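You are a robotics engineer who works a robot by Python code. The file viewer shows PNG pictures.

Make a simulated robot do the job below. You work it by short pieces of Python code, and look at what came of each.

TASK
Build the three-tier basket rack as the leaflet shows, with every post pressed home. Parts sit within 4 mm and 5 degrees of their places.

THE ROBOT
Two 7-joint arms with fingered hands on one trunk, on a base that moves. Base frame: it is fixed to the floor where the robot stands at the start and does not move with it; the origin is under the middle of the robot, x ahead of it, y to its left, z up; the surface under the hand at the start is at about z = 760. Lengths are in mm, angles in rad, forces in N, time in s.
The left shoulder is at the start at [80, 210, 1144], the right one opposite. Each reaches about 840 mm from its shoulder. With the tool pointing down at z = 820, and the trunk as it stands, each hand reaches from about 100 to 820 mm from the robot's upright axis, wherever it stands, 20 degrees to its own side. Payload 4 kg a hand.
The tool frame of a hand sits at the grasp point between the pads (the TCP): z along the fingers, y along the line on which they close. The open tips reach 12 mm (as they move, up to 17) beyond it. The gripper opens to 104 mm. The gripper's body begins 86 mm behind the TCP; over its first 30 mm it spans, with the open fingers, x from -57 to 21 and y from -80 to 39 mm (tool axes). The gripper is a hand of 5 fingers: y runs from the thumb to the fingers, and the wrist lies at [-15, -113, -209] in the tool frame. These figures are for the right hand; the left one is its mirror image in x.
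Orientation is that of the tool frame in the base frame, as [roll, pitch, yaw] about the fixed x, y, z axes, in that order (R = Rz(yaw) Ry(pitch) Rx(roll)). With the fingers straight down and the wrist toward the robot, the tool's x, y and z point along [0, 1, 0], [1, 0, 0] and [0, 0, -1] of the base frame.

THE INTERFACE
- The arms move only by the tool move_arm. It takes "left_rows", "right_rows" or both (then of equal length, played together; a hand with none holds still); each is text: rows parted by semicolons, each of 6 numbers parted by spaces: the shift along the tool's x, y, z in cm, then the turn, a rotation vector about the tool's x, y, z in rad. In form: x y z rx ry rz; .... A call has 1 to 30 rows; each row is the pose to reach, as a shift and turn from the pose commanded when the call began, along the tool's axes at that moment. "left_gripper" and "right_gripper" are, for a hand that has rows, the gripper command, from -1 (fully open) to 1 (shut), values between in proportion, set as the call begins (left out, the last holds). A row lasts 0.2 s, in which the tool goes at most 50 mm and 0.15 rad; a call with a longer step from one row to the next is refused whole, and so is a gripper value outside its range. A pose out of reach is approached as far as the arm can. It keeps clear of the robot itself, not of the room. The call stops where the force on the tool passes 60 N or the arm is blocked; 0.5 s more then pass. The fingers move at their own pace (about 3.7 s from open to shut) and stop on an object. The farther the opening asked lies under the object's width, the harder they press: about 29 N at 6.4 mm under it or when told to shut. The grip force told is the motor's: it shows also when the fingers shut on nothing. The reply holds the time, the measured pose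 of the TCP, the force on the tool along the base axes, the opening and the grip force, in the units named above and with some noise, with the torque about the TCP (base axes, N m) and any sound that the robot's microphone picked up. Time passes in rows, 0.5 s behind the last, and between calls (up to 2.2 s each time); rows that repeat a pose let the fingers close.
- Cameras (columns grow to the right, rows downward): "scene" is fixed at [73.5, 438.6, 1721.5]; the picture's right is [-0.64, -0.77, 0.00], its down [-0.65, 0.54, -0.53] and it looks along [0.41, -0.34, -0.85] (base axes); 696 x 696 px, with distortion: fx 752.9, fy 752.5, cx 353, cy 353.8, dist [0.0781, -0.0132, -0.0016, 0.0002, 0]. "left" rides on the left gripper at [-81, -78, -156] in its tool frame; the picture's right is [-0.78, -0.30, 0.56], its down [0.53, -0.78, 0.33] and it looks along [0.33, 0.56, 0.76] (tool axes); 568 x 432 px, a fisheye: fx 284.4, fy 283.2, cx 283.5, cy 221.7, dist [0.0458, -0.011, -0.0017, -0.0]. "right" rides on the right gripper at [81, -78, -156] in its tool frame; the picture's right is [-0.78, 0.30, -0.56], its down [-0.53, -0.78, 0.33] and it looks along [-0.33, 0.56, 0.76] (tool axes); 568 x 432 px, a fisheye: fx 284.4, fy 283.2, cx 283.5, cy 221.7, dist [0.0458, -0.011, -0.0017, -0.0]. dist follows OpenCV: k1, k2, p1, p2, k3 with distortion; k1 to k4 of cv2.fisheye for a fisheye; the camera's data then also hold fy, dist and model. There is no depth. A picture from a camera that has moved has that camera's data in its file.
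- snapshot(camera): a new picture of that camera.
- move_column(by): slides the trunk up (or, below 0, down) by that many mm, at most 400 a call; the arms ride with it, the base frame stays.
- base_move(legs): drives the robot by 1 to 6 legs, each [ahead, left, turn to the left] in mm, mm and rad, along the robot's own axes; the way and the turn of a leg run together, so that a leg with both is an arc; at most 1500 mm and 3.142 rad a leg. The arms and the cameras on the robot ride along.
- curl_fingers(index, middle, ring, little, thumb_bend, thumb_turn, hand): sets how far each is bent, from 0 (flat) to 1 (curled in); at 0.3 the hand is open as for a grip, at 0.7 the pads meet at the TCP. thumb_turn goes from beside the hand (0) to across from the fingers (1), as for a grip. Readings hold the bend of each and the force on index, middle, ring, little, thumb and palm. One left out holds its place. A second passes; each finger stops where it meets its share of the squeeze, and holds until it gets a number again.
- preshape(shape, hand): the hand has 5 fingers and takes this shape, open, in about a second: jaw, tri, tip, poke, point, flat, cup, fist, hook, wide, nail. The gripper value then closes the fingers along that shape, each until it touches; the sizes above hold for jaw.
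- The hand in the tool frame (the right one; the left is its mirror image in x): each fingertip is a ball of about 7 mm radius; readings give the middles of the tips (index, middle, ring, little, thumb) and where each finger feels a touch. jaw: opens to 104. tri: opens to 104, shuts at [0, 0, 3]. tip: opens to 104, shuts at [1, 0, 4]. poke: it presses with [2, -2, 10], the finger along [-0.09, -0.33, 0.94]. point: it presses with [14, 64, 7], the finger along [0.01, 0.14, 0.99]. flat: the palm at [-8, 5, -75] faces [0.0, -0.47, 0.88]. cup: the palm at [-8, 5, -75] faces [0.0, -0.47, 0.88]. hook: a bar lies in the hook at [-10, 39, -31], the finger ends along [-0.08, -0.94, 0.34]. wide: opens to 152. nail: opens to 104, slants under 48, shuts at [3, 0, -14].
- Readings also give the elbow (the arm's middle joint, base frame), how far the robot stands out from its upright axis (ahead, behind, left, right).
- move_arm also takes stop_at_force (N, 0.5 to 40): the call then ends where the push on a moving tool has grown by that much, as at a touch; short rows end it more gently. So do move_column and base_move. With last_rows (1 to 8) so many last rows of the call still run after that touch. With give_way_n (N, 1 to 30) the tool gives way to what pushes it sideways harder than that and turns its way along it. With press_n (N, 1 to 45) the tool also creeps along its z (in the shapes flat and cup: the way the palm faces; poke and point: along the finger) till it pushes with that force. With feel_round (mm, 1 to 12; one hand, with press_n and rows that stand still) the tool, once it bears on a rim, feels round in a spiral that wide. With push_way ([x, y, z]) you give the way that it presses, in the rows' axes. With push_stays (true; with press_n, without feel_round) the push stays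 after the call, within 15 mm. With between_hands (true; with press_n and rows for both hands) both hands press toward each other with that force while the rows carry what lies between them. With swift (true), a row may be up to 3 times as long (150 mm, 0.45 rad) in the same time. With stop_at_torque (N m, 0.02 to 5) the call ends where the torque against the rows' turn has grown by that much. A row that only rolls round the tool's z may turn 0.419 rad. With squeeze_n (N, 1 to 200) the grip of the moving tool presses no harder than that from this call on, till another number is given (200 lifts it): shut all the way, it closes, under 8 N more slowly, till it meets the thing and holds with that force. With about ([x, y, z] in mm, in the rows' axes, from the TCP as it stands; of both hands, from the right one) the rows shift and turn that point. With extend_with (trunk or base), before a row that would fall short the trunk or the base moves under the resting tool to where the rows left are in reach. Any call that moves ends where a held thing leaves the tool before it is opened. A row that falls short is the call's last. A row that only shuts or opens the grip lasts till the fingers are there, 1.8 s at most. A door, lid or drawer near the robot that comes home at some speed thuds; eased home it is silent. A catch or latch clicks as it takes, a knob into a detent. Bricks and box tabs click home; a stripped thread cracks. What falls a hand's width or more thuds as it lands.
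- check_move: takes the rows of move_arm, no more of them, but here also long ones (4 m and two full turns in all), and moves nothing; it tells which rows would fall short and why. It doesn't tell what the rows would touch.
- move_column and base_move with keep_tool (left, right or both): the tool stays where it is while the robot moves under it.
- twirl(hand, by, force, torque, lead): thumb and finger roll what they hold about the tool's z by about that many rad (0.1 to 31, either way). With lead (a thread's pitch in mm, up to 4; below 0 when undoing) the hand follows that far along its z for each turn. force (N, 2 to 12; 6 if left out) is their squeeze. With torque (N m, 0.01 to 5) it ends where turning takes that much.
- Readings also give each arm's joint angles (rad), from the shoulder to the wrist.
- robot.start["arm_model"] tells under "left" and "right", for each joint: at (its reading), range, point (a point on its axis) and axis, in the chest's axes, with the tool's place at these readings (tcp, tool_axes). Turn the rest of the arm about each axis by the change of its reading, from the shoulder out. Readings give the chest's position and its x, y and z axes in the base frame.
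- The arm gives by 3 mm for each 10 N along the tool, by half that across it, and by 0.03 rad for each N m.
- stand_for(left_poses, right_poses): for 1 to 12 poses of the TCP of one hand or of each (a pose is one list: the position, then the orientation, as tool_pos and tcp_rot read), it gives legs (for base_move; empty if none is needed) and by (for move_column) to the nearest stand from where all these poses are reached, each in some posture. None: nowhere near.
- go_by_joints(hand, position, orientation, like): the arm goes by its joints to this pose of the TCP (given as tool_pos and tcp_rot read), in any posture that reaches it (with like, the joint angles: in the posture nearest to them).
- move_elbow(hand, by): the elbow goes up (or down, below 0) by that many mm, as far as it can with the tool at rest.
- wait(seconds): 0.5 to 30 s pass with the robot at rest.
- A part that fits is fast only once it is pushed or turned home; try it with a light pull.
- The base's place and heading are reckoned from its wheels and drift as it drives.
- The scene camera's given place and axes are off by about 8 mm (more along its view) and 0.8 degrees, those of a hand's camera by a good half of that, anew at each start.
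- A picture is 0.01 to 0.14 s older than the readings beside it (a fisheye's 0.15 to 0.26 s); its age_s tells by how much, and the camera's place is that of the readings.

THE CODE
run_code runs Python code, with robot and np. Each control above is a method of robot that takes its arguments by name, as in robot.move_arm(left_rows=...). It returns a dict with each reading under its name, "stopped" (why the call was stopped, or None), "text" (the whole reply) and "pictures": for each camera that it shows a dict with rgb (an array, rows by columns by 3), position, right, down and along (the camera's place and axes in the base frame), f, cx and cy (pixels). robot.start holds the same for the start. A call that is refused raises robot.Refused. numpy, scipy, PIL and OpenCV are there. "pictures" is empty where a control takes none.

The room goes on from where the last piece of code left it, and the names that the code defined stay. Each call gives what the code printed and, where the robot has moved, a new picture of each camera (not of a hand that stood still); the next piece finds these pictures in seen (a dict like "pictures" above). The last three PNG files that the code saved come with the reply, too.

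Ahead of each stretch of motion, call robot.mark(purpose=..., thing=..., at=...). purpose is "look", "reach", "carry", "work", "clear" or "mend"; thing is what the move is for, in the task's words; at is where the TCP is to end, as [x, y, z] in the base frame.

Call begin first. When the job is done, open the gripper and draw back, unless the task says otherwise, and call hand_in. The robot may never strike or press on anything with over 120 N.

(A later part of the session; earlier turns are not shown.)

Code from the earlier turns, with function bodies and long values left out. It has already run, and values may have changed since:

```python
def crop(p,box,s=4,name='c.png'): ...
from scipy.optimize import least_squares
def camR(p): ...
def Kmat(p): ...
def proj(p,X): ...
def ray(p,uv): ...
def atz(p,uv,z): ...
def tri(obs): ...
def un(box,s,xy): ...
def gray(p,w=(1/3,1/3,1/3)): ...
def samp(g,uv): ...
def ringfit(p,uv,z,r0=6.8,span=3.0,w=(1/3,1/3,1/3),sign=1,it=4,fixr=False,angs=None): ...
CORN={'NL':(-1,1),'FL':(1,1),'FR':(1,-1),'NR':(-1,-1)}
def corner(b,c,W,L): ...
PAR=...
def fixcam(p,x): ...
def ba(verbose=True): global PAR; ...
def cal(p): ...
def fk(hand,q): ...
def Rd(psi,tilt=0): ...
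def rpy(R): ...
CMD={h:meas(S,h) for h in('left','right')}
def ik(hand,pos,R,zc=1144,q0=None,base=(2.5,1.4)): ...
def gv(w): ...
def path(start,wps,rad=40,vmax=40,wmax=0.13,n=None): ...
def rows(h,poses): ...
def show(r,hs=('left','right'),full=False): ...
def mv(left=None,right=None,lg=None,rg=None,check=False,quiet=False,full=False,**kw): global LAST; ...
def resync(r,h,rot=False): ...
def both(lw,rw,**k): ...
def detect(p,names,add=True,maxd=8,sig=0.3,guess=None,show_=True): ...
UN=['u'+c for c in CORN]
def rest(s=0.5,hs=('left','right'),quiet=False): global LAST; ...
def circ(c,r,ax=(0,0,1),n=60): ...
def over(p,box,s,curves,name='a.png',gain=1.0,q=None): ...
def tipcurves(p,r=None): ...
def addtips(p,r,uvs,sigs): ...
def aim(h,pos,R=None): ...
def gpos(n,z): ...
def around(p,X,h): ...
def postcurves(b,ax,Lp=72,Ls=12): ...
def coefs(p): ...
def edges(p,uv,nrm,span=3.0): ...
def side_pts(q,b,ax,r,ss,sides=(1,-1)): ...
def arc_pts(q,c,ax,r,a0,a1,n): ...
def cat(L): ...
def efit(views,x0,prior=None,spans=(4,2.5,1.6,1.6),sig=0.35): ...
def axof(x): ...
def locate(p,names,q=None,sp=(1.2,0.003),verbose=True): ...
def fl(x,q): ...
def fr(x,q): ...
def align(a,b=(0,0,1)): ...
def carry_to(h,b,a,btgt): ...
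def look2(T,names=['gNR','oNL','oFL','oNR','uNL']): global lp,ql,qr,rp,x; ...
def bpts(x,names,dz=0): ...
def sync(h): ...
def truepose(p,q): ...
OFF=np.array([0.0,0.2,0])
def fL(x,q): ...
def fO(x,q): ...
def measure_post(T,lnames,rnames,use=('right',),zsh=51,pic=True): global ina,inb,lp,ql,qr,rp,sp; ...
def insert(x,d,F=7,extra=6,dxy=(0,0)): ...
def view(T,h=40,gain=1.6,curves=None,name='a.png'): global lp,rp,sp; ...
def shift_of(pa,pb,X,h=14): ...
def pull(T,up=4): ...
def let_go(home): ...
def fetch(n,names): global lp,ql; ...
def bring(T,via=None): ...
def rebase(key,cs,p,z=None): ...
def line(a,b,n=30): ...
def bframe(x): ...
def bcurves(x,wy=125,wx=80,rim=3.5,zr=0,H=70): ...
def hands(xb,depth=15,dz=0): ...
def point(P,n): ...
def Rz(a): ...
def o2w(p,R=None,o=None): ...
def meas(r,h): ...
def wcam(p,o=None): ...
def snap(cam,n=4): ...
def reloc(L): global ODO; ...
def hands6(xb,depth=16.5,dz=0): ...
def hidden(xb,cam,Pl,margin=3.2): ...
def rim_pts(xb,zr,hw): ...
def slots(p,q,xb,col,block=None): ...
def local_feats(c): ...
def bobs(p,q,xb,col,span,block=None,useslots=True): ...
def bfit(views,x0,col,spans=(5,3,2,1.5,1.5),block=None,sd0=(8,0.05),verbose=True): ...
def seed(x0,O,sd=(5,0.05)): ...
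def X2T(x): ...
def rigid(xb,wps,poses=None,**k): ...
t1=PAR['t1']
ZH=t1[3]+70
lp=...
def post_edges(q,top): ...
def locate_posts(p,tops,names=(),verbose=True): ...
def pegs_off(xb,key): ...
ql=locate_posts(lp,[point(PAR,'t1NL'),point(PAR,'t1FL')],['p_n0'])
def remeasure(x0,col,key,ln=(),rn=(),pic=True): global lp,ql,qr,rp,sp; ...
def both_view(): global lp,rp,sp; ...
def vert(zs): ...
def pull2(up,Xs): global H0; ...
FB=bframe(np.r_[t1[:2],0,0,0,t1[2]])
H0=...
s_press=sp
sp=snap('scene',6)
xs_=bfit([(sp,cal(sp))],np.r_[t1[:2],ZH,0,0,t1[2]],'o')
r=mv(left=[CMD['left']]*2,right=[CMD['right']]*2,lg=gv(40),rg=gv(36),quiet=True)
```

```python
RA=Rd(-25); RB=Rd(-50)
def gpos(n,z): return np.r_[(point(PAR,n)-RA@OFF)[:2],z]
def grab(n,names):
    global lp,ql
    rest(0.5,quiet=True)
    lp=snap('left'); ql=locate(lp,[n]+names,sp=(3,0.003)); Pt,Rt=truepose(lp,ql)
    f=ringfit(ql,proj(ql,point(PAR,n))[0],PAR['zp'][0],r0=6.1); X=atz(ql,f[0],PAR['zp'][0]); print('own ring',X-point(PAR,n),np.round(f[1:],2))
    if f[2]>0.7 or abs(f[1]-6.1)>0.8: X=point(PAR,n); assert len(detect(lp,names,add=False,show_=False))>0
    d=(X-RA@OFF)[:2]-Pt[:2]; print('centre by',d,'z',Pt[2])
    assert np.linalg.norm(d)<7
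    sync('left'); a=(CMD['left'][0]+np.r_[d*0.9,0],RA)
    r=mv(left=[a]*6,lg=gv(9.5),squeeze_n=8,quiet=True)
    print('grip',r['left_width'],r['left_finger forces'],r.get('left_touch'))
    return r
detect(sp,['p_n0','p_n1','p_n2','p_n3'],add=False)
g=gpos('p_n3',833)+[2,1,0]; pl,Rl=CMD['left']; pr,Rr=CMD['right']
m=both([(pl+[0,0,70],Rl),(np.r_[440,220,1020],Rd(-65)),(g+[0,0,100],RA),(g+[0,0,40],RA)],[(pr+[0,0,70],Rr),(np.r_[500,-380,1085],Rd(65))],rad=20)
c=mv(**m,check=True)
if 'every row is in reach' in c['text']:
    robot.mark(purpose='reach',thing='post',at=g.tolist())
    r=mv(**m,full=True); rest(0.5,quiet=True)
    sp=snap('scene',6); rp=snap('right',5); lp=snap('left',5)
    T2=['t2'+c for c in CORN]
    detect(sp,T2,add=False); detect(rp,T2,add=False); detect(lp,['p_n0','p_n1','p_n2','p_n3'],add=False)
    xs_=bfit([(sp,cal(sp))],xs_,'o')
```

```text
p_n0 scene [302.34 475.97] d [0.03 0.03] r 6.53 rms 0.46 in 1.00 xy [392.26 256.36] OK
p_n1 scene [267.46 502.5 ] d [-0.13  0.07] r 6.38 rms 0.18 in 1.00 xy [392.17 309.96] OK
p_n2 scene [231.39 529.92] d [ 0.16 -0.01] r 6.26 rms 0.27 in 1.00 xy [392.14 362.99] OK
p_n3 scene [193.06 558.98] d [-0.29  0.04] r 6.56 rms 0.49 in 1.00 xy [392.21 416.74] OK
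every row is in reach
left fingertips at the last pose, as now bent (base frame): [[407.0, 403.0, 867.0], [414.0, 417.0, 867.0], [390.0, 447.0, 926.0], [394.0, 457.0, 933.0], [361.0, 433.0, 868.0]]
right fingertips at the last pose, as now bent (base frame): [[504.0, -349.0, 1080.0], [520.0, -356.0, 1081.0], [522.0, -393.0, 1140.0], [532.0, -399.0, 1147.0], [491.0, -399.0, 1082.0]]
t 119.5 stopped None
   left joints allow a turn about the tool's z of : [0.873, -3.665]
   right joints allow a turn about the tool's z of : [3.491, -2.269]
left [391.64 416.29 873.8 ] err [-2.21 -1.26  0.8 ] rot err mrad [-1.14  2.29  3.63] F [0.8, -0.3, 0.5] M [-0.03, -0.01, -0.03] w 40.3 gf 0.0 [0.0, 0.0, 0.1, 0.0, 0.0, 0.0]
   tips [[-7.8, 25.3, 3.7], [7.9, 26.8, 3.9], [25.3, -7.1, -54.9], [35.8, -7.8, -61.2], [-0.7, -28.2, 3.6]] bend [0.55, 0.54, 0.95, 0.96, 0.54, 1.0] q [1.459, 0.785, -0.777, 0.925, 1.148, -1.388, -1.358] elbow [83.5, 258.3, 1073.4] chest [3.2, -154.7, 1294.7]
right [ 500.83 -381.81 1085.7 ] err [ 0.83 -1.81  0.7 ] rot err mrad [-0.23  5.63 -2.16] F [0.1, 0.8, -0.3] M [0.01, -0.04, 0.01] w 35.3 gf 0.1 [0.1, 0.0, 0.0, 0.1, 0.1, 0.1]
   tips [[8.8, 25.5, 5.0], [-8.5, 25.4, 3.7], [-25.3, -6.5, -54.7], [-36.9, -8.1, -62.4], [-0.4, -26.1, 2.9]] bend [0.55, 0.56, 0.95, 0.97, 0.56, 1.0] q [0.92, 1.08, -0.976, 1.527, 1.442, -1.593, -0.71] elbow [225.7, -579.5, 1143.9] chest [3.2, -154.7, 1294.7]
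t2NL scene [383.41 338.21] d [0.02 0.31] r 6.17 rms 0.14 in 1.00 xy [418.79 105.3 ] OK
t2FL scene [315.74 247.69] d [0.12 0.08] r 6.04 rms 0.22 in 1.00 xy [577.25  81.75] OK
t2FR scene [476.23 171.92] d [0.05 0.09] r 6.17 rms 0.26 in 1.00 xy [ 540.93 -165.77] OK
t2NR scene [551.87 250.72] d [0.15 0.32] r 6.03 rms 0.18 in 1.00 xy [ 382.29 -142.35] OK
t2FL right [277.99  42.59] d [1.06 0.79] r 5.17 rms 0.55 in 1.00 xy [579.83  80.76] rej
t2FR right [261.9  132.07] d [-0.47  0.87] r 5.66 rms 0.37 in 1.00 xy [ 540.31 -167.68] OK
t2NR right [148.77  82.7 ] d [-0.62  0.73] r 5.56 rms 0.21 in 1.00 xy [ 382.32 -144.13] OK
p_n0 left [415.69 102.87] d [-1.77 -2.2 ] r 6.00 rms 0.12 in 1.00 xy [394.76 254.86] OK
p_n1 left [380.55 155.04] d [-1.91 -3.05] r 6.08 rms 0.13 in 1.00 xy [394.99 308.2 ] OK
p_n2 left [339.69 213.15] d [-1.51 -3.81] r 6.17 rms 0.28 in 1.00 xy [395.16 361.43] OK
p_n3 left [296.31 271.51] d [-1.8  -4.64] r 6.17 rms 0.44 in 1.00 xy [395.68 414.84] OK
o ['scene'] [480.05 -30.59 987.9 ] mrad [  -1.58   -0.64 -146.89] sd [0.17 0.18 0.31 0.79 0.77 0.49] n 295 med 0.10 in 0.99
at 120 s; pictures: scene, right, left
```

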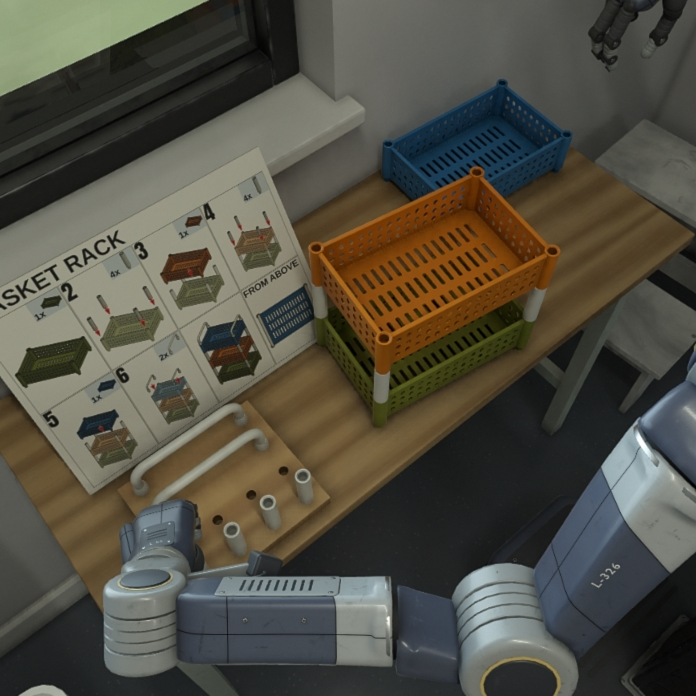

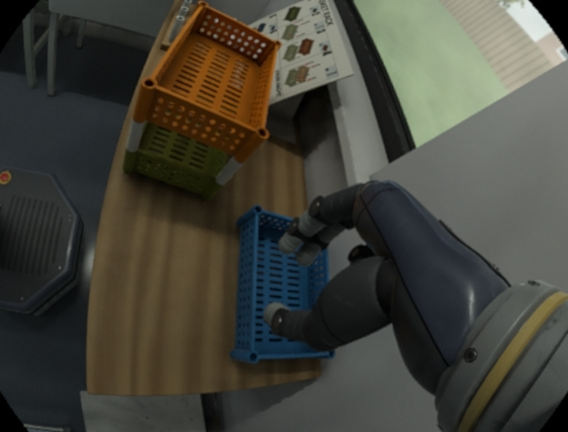

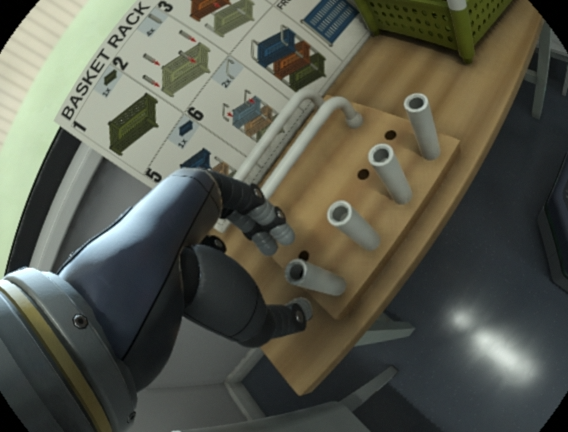

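```python
def set_rack(key,z):
    p=snap('scene',6); o=detect(p,[key+c for c in CORN],add=False,show_=False); q=cal(p); x0=PAR[key][:3].copy()
    def f(x):
        return np.r_[np.concatenate([proj(q,np.r_[corner(x,k[-2:],*PAR['WL']),z])[0]-v for k,v in o.items()]+[[]]),(x-x0)/[8,8,0.05]]
    x=least_squares(f,x0,x_scale='jac').x; PAR[key]=np.r_[x,z]; print(key,list(o),'moved',(x-x0)*[1,1,1e3])
set_rack('t2',988.4)
reloc([(rp,detect(rp,T2+UN,add=False,show_=False)),(lp,detect(lp,['p_n0','p_n1','p_n2','p_n3'],add=False,show_=False))])
def bring2(T):
    sync('left'); p0=CMD['left'][0]; zt=T[2]+104
    robot.mark(purpose='carry',thing='post',at=[T[0],T[1],T[2]+53])
    ps=[(p0+[0,0,z],RA) for z in(6,18)]
    ps+=path(ps[-1],[(np.r_[p0[:2],955],RA),(np.r_[415,215,zt],Rd(-38)),(np.r_[T[:2],zt],RB),(np.r_[T[:2],T[2]+77],RB)],rad=35)
    r=mv(left=ps,quiet=True); rest(0.5,quiet=True)
    print('grip',r['left_width'],r['left_finger forces'],r.get('left_touch'),'elbow',r['left_elbow'])
g=gpos('p_n3',833)
r=mv(left=path(CMD['left'],[(g+[0,0,28],RA),(g,RA)],vmax=22),quiet=True)
r=grab('p_n3',['p_n0','p_n1','p_n2'])
assert 11<r['left_width']<16
T=point(PAR,'t2FR'); bring2(T)
x,d=measure_post(T,['t2NR']+UN,['t2NR','uNL','uNR'],use=('right',),zsh=54)
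```

```text
t2 ['t2NL', 't2FL', 't2FR', 't2NR'] moved [-0.31  0.14 -0.47]
ODO [ 0.48 -3.42 -2.24] res [ 0.    0.32 -0.09 -0.17  0.4   0.46  0.07 -0.02  0.08  0.08 -0.31  0.04  0.1   0.22]
left located on ['p_n3', 'p_n0', 'p_n1', 'p_n2'] shift [ 1.11  0.06 -0.57] mrad [ 0.18  0.05 -0.36] res 0.12
own ring [0.04 0.03 0.  ] [6.08 0.14 0.9 ]
centre by [-0.79  0.25] z 829.1227571563664
grip 14.9 [3.3, 3.6, 0.1, 0.0, 6.1, 0.0] [[-5.4, 7.6, 4.0], [5.9, 8.9, 4.3], None, None, [1.3, -8.5, 1.5]]
grip 13.4 [3.3, 4.0, 0.1, 0.0, 6.4, 0.0] [[-6.1, 8.2, 3.8], [5.1, 10.2, 3.9], None, None, [1.8, -8.7, 2.6]] elbow [320.8, 150.7, 1140.2]
left located on ['uNL', 'uNR'] shift [ 0.71 -0.74  0.06] mrad [ 1.62 -1.49 -0.13] res 0.12
right located on ['t2NR', 'uNR'] shift [-0.33 -1.05  0.01] mrad [-2.08 -0.37 -2.27] res 0.06
left only: tip-T [ 4.4  -0.95 15.99] tilt mrad [-3.73 34.13] sd [0.39 0.07 0.73] (np.float64(0.1826972279714603), np.float64(0.9882352941176471), 85)
all: tip-T [ 4.04 -0.89 17.52] tilt mrad [-14.11  34.21] sd [0.11 0.06 0.24] (np.float64(0.19725711919341227), np.float64(0.9777777777777777), 135) in tool [-0.37  0.42 49.68] [  0.41  -1.78 -22.48]
at 130 s; pictures: scene, left, a.png
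```

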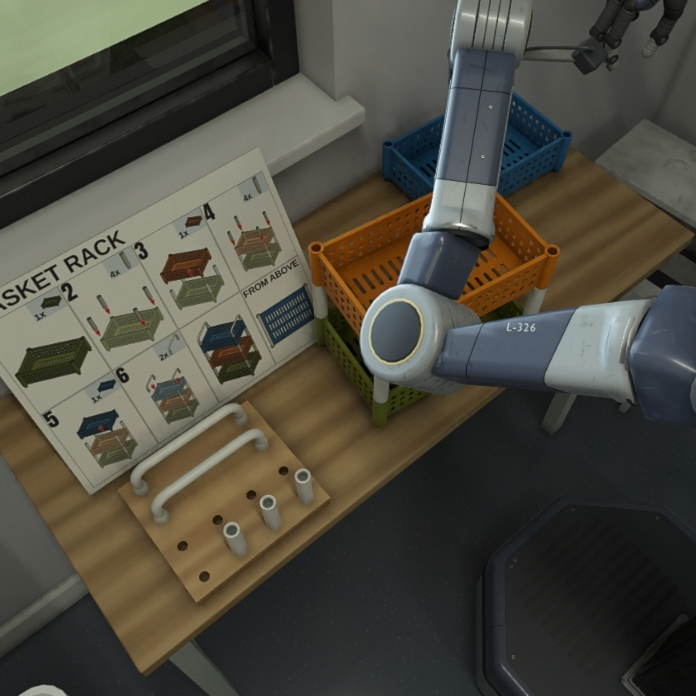

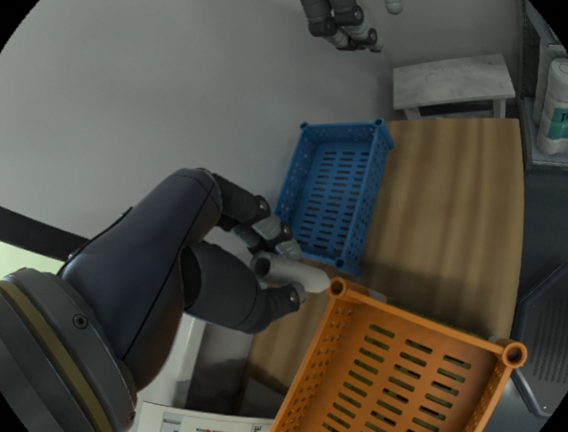

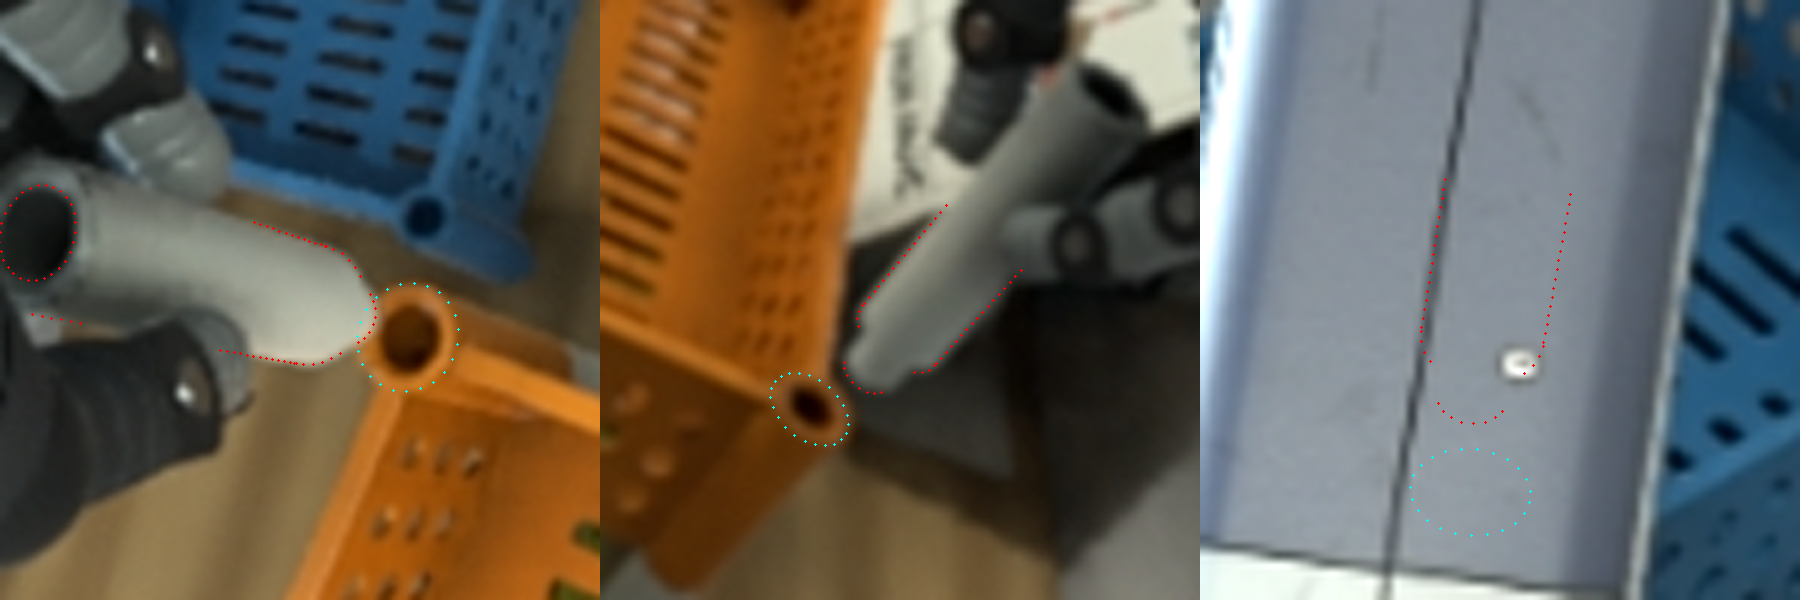

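```python
r=insert(x,d)
if r.get('heard')=='snap': home=pull(T,3.5)
else: view(T)
```

```text
t 132.4 stopped stopped in row 12 (left hand): the force on the tool changed by as much as was asked; the commanded pose now lies on the row's line, as far along as the tool got
   left_touch : [[-5.2, 7.8, 3.4], [5.5, 7.9, 3.7], None, None, [0.9, -10.2, 3.2]]
   left joints allow a turn about the tool's z of : [1.745, -1.571]
   heard : snap
   stopped in row 12 (left hand) : the force on the tool changed by as much as was asked; the commanded pose now lies on the row's line, as far along as the tool got
left [ 540.85 -167.43 1039.  ] err [ 0.55 -1.73  7.17] rot err mrad [ 4.95 -5.94  0.16] F [0.0, 0.3, 0.6] M [0.0, -0.02, 0.01] w 13.4 gf 7.3 [3.2, 4.3, 0.0, 0.0, 6.8, 0.0]
z above home 1.1666606316218804 heard snap
rose 1.900000000000091 mean F [-0.16, 0.66, -1.33] w 14.9 [3.4, 3.8, 0.1, 0.0, 6.8, 0.1] None
basket corner vs hand (0 = came along) (array([ 0.13, -0.53]), -0.0, 0.99)
basket corner in right cam (array([ 1.08, -0.02]), 1.5, 0.98)
at 134 s; pictures: scene, left, b.png
```

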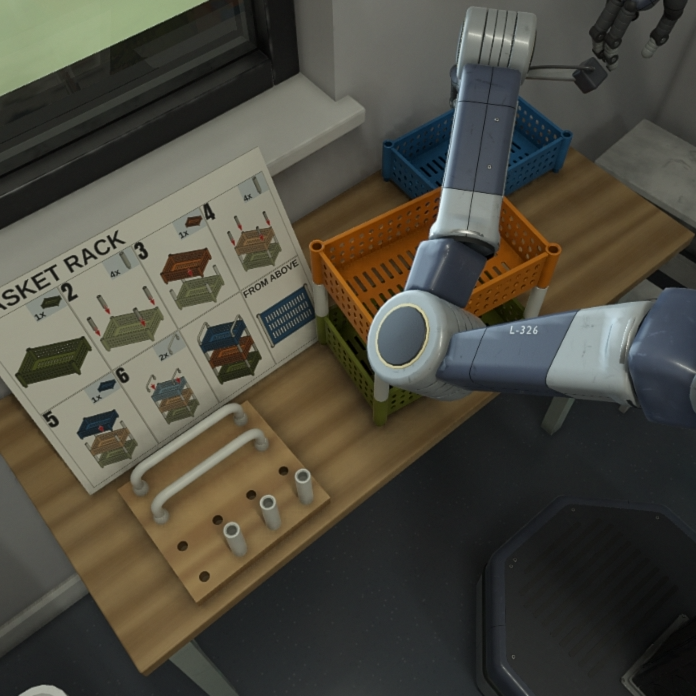

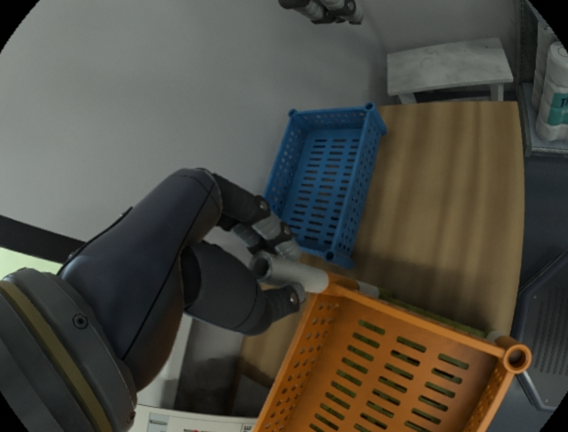

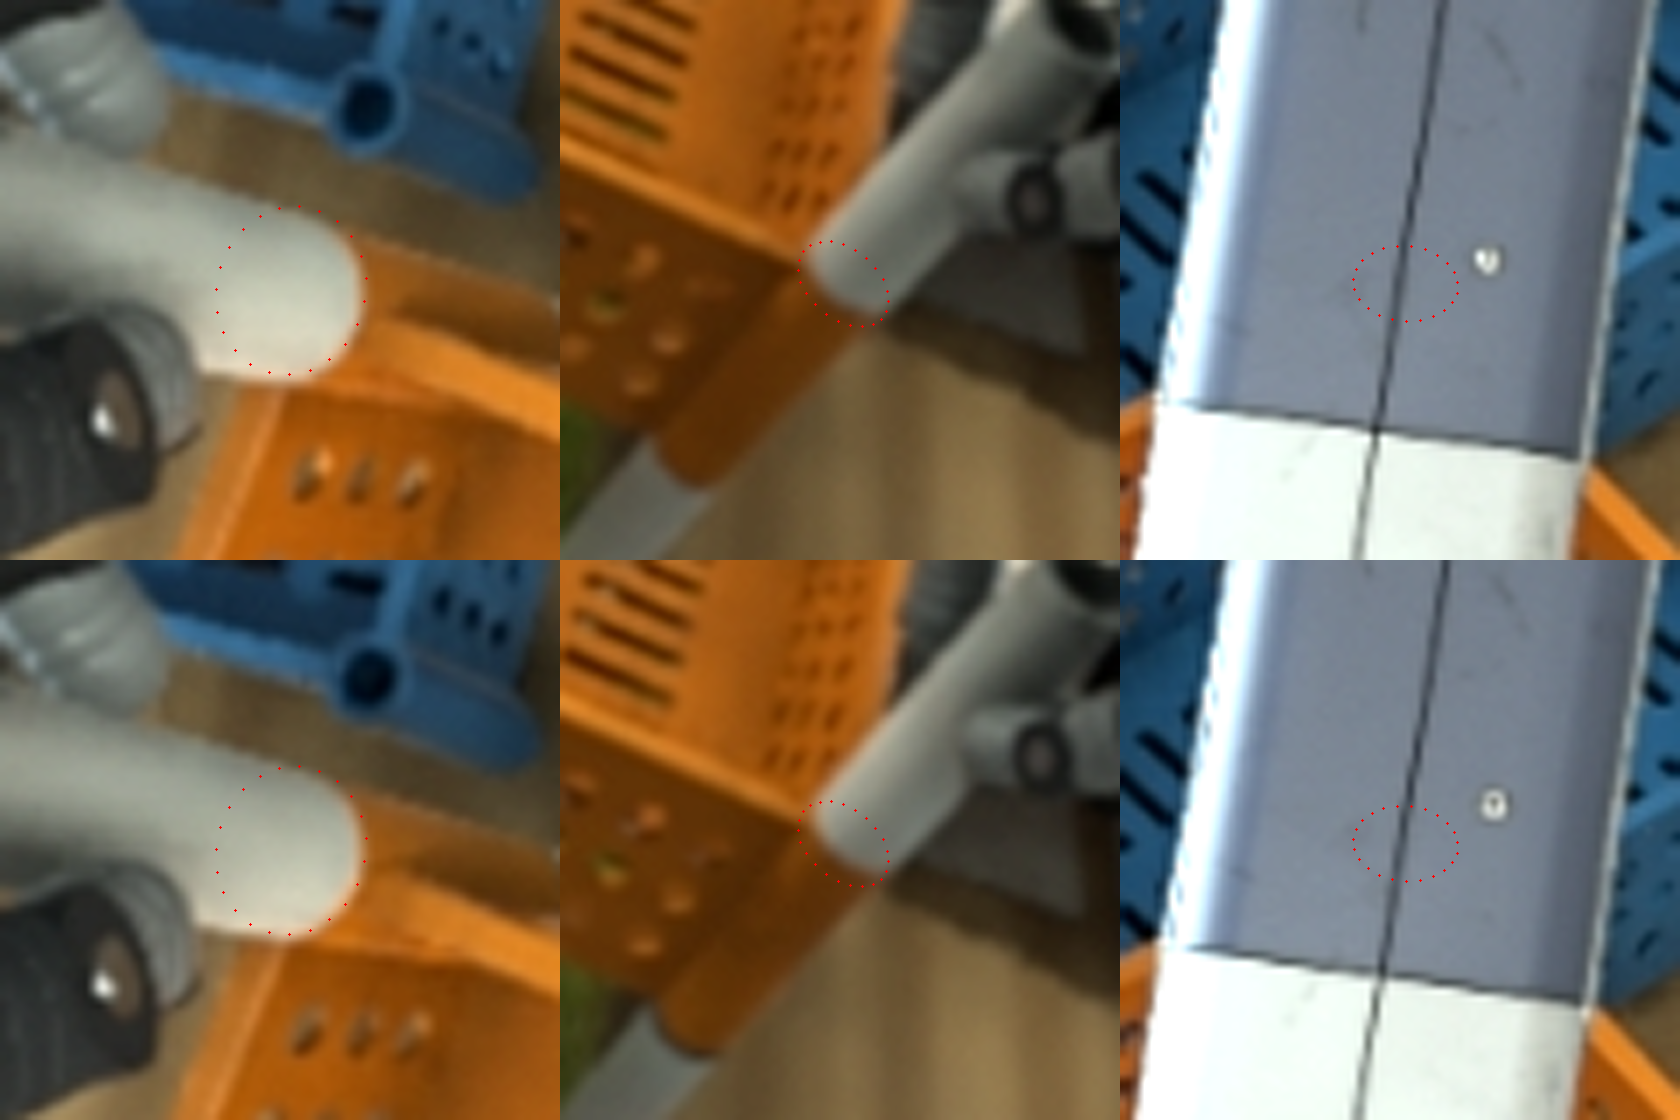

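```python
def fetch2(n,names):
    g=gpos(n,834); sync('left'); p0,R0=CMD['left']; zt=p0[2]+60
    robot.mark(purpose='reach',thing='post',at=g.tolist())
    r=mv(left=path(CMD['left'],[(np.r_[p0[:2],zt],RB),(np.r_[415,215,zt-15],Rd(-38)),(g+[0,0,110],RA),(g+[0,0,42],RA)],rad=25),quiet=True)
    assert not r['stopped']
    p=snap('left',2); q=cal(p); X=point(PAR,n); best=None
    for dz in(0,-4,-8,-12):
        f=ringfit(q,proj(q,X+[0,0,dz])[0],X[2]+dz,r0=6.1)
        if f is not None and abs(f[1]-6.1)<0.9 and f[2]<0.7: best=f; break
    assert best is not None,'post not seen where expected'
    r=mv(left=path(CMD['left'],[(g,RA)],vmax=24),quiet=True)
    assert not r['stopped']
    return grab(n,names)
let_go(home)
r=fetch2('p_n2',['p_n0','p_n1'])
assert 11<r['left_width']<16
set_rack('t2',988.4)
T=point(PAR,'t2NR'); bring2(T)
x,d=measure_post(T,['t2NL','uNR','uFR'],['uNL','uNR'],use=('right',),zsh=52)
```

```text
left located on ['p_n2', 'p_n0', 'p_n1'] shift [ 0.3   0.33 -0.67] mrad [0.51 0.33 0.74] res 0.3
own ring [-0.09  0.08  0.  ] [6.15 0.43 1.  ]
centre by [2.91 1.55] z 832.826281707861
grip 17.0 [2.4, 2.8, 0.0, 0.0, 4.7, 0.0] [[-5.0, 9.0, 3.7], [4.5, 8.9, 3.9], None, None, [0.7, -8.1, 2.3]]
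Traceback (most recent call last):
  File "code60", line 17, in <module>
    assert 11<r['left_width']<16
           ^^^^^^^^^^^^^^^^^^^^^
AssertionError
at 144 s; pictures: scene, left
```

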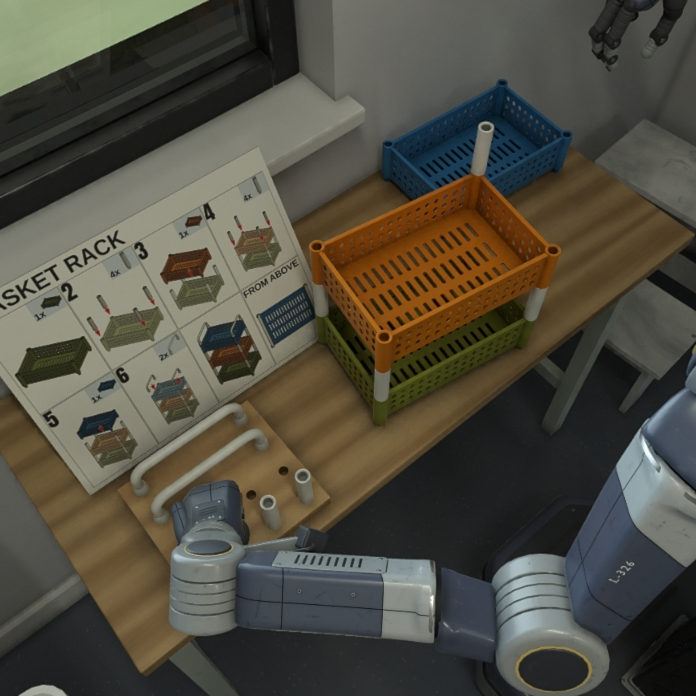

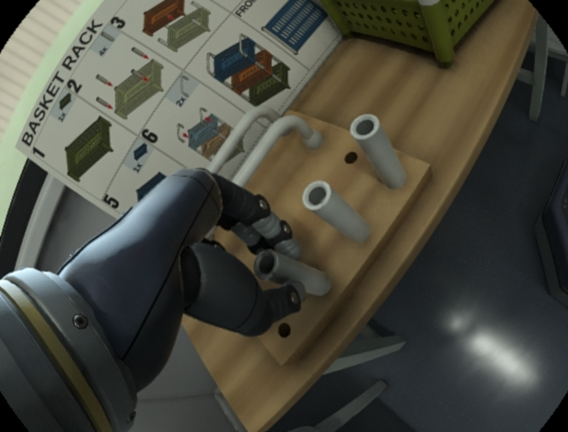

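```python
set_rack('t2',988.4)
T=point(PAR,'t2NR'); bring2(T)
x,d=measure_post(T,['t2NL','uNR','uFR'],['uNL','uNR'],use=('right',),zsh=53)
```

```text
t2 ['t2NL', 't2FL', 't2NR'] moved [ 0.74 -1.75 -4.98]
grip 12.5 [2.8, 2.5, 0.0, 0.0, 4.5, 0.0] [[-5.1, 7.5, 3.7], [5.0, 9.4, 4.8], None, None, [-0.2, -8.7, 2.9]] elbow [255.8, 186.8, 1092.4]
right located on ['uNR'] shift [ 0.07 -0.81  0.1 ] mrad [-2.37  0.3  -0.41] res 0.09
left only: tip-T [-1.59  2.5   8.48] tilt mrad [0.18 8.49] sd [0.35 0.06 0.67] (np.float64(0.11976192930393875), np.float64(0.9655172413793104), 87)
all: tip-T [-1.61  2.48  8.53] tilt mrad [-0.74  8.94] sd [0.09 0.06 0.17] (np.float64(0.11756640498711063), np.float64(0.9781021897810219), 137) in tool [ 0.45 -2.01 55.37] [  0.9   -2.43 -16.83]
at 150 s; pictures: scene, left, a.png
```

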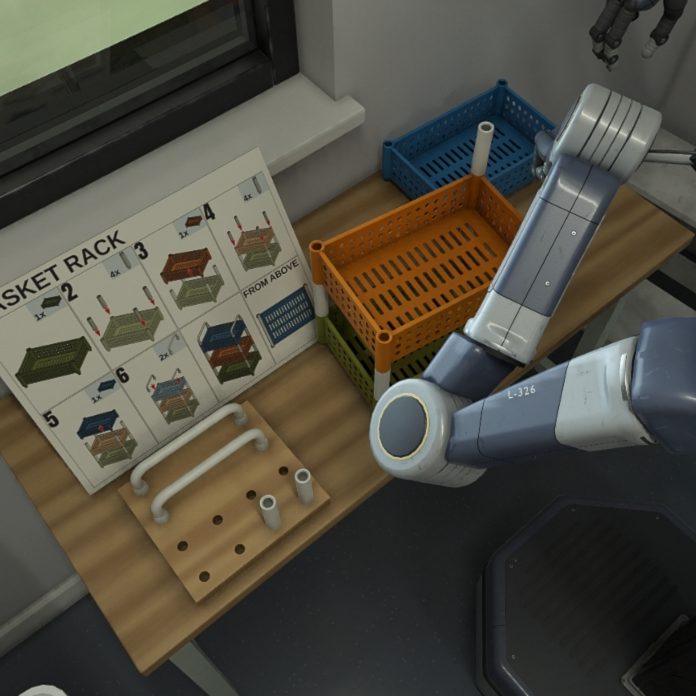

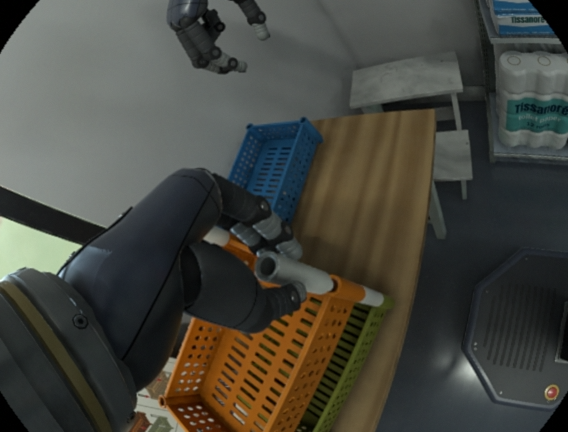

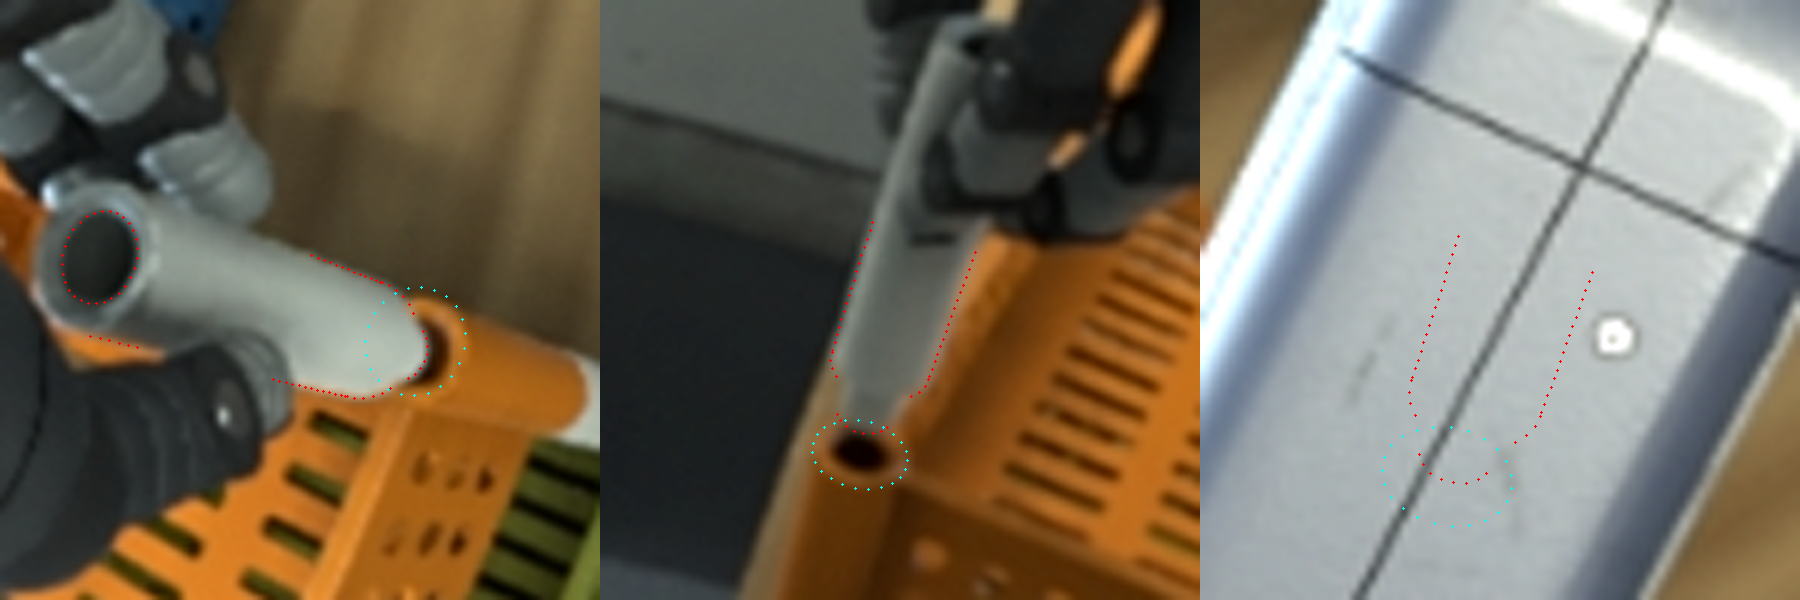

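```python
_locate=locate
def pose6(key): b=PAR[key]; return np.r_[b[:2],b[3],0,0,b[2]]
def locate_b(p,key,col,verbose=True):
    q0=cal(p); xb=pose6(key); x=np.zeros(6)
    for sp_ in(5,3,2,1.5,1.5):
        Pl,e,n=bobs(p,fixcam(q0,x),xb,col,sp_); P=bframe(xb)(Pl)
        f=lambda x:np.r_[((proj(fixcam(q0,x),P)-e)*n).sum(1)/0.6,x[:3]/2,x[3:]/0.003]
        x=least_squares(f,x,x_scale='jac',loss='cauchy',f_scale=3 if sp_>2.5 else 1).x
    q=fixcam(q0,x)
    if verbose: print(p['cam'],'on basket: shift',q['position']-q0['position'],'mrad',x[3:]*1e3,'n',len(P),'med %.2f'%(np.median(abs(f(x)))*.6))
    return q
def locate(p,names,**k):
    return locate_b(p,*names) if isinstance(names,tuple) else _locate(p,names,**k)
x,d=measure_post(T,('t2','o'),('t2','o'),use=('right',),zsh=54)
```

```text
left on basket: shift [ 0.82 -1.57  0.59] mrad [ 0.77 -1.16 -0.37] n 109 med 0.11
right on basket: shift [ 1.94 -4.08  3.91] mrad [-2.32 -6.84 -1.21] n 160 med 0.32
left only: tip-T [-0.45  0.8   9.12] tilt mrad [-0.68  9.13] sd [0.35 0.06 0.66] (np.float64(0.11018240033379981), np.float64(0.9655172413793104), 87)
all: tip-T [-1.49  0.82 10.98] tilt mrad [-7.43  9.88] sd [0.11 0.06 0.22] (np.float64(0.2172944017207442), np.float64(0.9562043795620438), 137) in tool [-0.32 -2.71 53.65] [ -0.17  -3.39 -18.54]
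at 150 s; pictures: a.png
```

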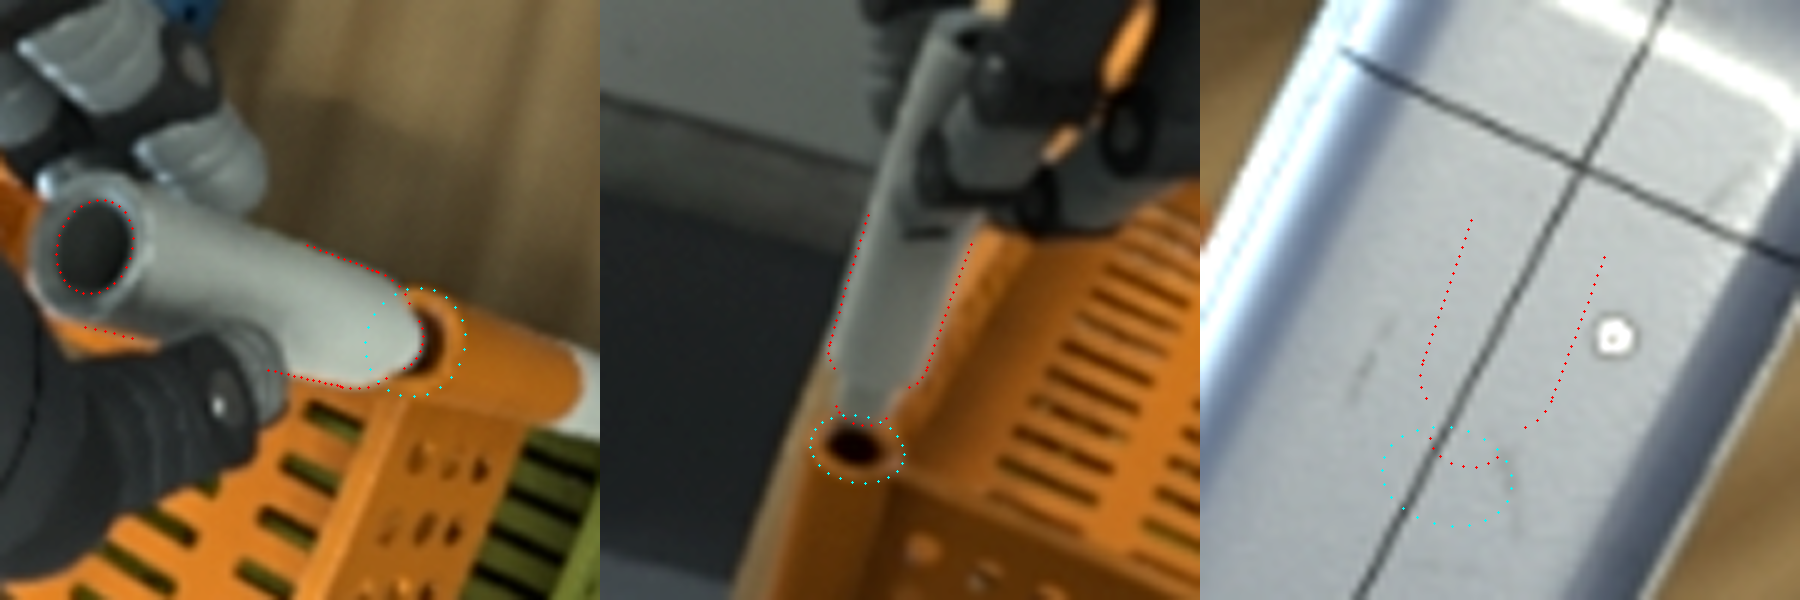

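```python
x,d=measure_post(T,('t2','o'),['t2NR','uNL','uNR'],use=('right',),zsh=54,pic=False)
r=insert(x,d)
if r.get('heard')=='snap': home=pull(T,3.5)
else: view(T)
```

```text
left on basket: shift [ 0.82 -1.57  0.52] mrad [ 0.73 -1.19 -0.23] n 107 med 0.11
right located on ['t2NR', 'uNR'] shift [ 0.04 -0.84  0.05] mrad [-2.42  0.22 -0.51] res 0.06
left only: tip-T [-0.53  0.8   9.24] tilt mrad [-1.41  9.36] sd [0.34 0.06 0.64] (np.float64(0.10725484632807963), np.float64(0.9770114942528736), 87)
all: tip-T [-1.24  0.81 10.45] tilt mrad [-5.8   9.91] sd [0.1  0.06 0.19] (np.float64(0.17796948282090472), np.float64(0.9708029197080292), 137) in tool [-0.13 -2.53 54.12] [  0.12  -3.15 -18.08]
t 152.7 stopped stopped in row 10 (left hand): the force on the tool changed by as much as was asked; the commanded pose now lies on the row's line, as far along as the tool got
   left_touch : [[-5.0, 9.1, 2.8], [5.7, 9.6, 2.8], None, None, [0.3, -9.2, 2.0]]
   left joints allow a turn about the tool's z of : [3.491, -0.873]
   heard : snap
   stopped in row 10 (left hand) : the force on the tool changed by as much as was asked; the commanded pose now lies on the row's line, as far along as the tool got
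left [ 385.1  -145.28 1043.4 ] err [ 1.67 -0.93  7.56] rot err mrad [ 2.02 -1.09  1.03] F [0.4, -1.0, -0.8] M [-0.03, -0.01, -0.03] w 14.2 gf 8.0 [3.8, 3.2, 0.0, 0.2, 6.1, 0.1]
z above home 1.5563367103900418 heard snap
rose 1.0 mean F [0.3, -0.41, -1.08] w 13.7 [2.9, 3.4, 0.0, 0.1, 4.2, 0.1] None
basket corner vs hand (0 = came along) (array([0.53, 0.27]), -1.3, 0.99)
basket corner in right cam (array([ 0.47, -1.06]), 2.2, 1.0)
at 154 s; pictures: scene, left, b.png
```

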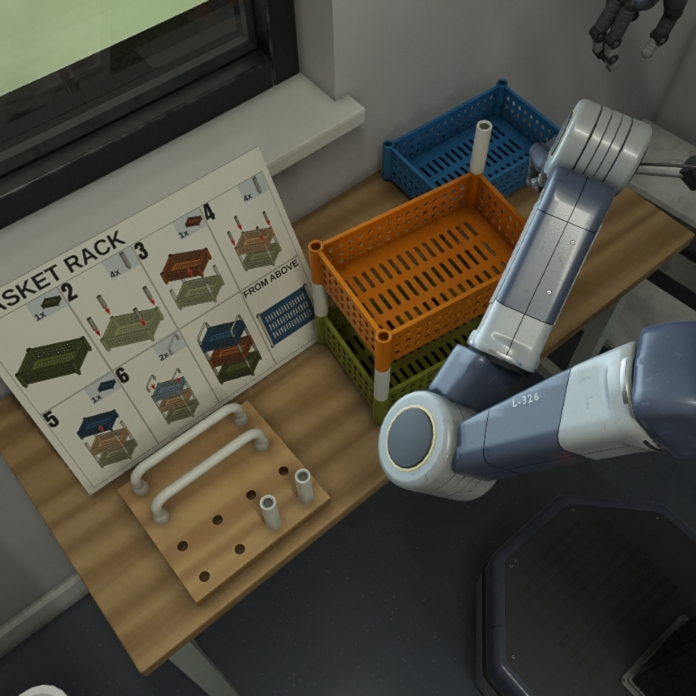

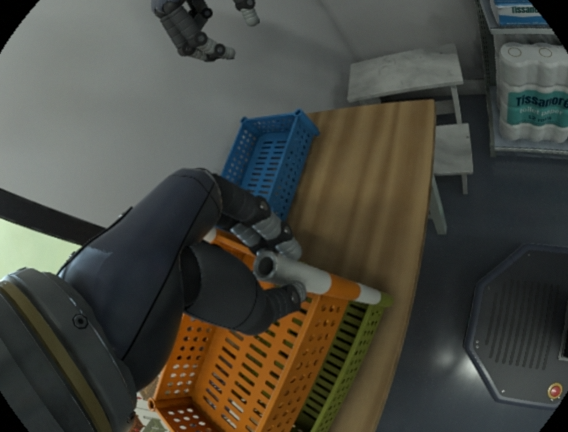

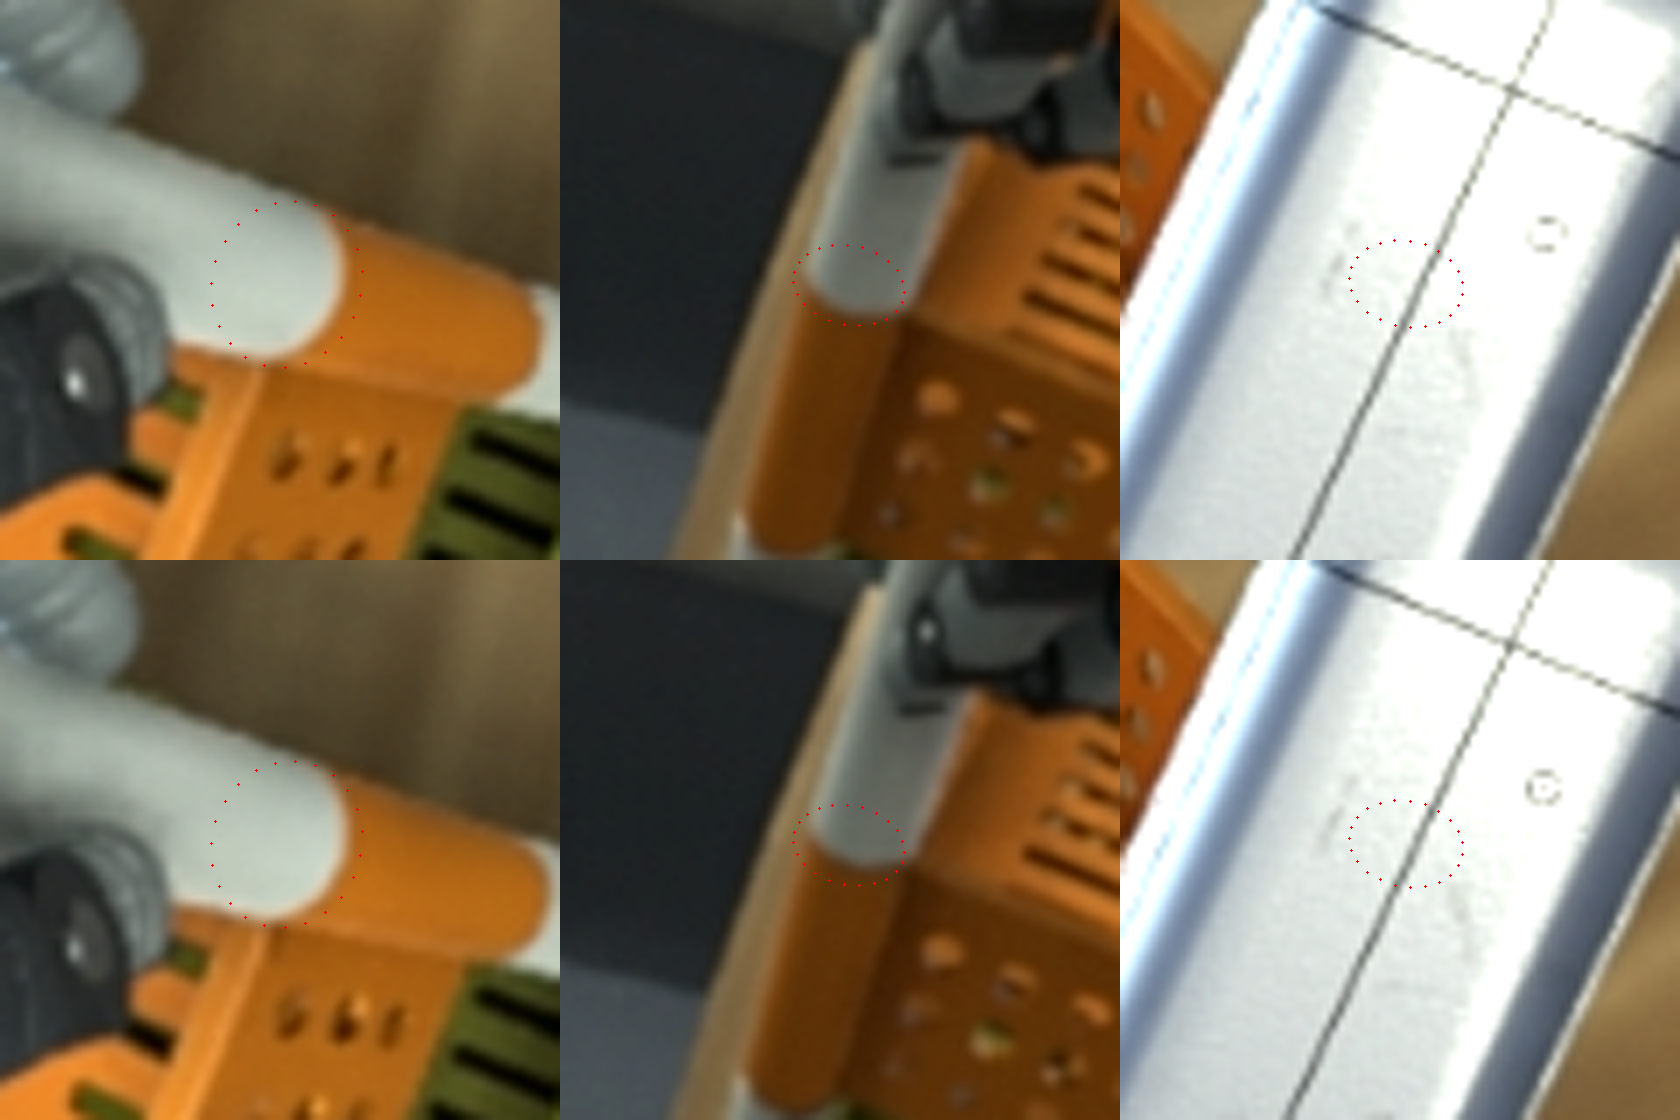

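```python
def good(r): return 10.5<r['left_width']<18 and all(r['left_finger forces'][i]>1 for i in(0,1,4))
let_go(home)
r=fetch2('p_n1',['p_n0'])
assert good(r)
set_rack('t2',988.4)
T=point(PAR,'t2FL'); bring2(T)
x,d=measure_post(T,('t2','o'),['uNL','uNR'],use=(),zsh=53)
```

```text
left located on ['p_n1', 'p_n0'] shift [ 0.84 -0.39  0.6 ] mrad [ 0.17 -0.11  0.07] res 0.0
own ring [-0.01  0.    0.  ] [6.17 0.42 1.  ]
centre by [1.25 0.36] z 834.9221598870045
grip 12.0 [2.2, 2.8, 0.0, 0.1, 4.6, 0.0] [[-5.7, 6.9, 4.1], [5.3, 8.2, 4.7], None, None, [0.6, -10.0, 3.4]]
t2 ['t2NL', 't2FL'] moved [1.33 0.12 4.7 ]
grip 12.6 [2.3, 3.4, 0.0, 0.0, 5.2, 0.0] [[-3.5, 6.9, 4.6], [6.6, 8.4, 4.7], None, None, [1.6, -11.4, 2.9]] elbow [253.3, 244.8, 1141.6]
left on basket: shift [ 0.47 -0.53 -0.61] mrad [ 3.73  1.25 -0.82] n 243 med 0.10
right located on ['uNR'] shift [ 0.63 -0.81  0.4 ] mrad [-2.23  1.91 -1.2 ] res 0.06
left only: tip-T [-14.58  -1.64  37.89] tilt mrad [-87.44  32.18] sd [0.42 0.07 0.86] (np.float64(0.4685296990041322), np.float64(0.7176470588235294), 85)
all: tip-T [-15.38  -1.68  40.07] tilt mrad [-84.18  40.37] sd [0.34 0.07 0.64] (np.float64(0.30800359436513713), np.float64(0.8255813953488372), 86) in tool [-12.37 -11.92  23.14] [-15.39 -17.6  -48.77]
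at 169 s; pictures: scene, left, a.png
```

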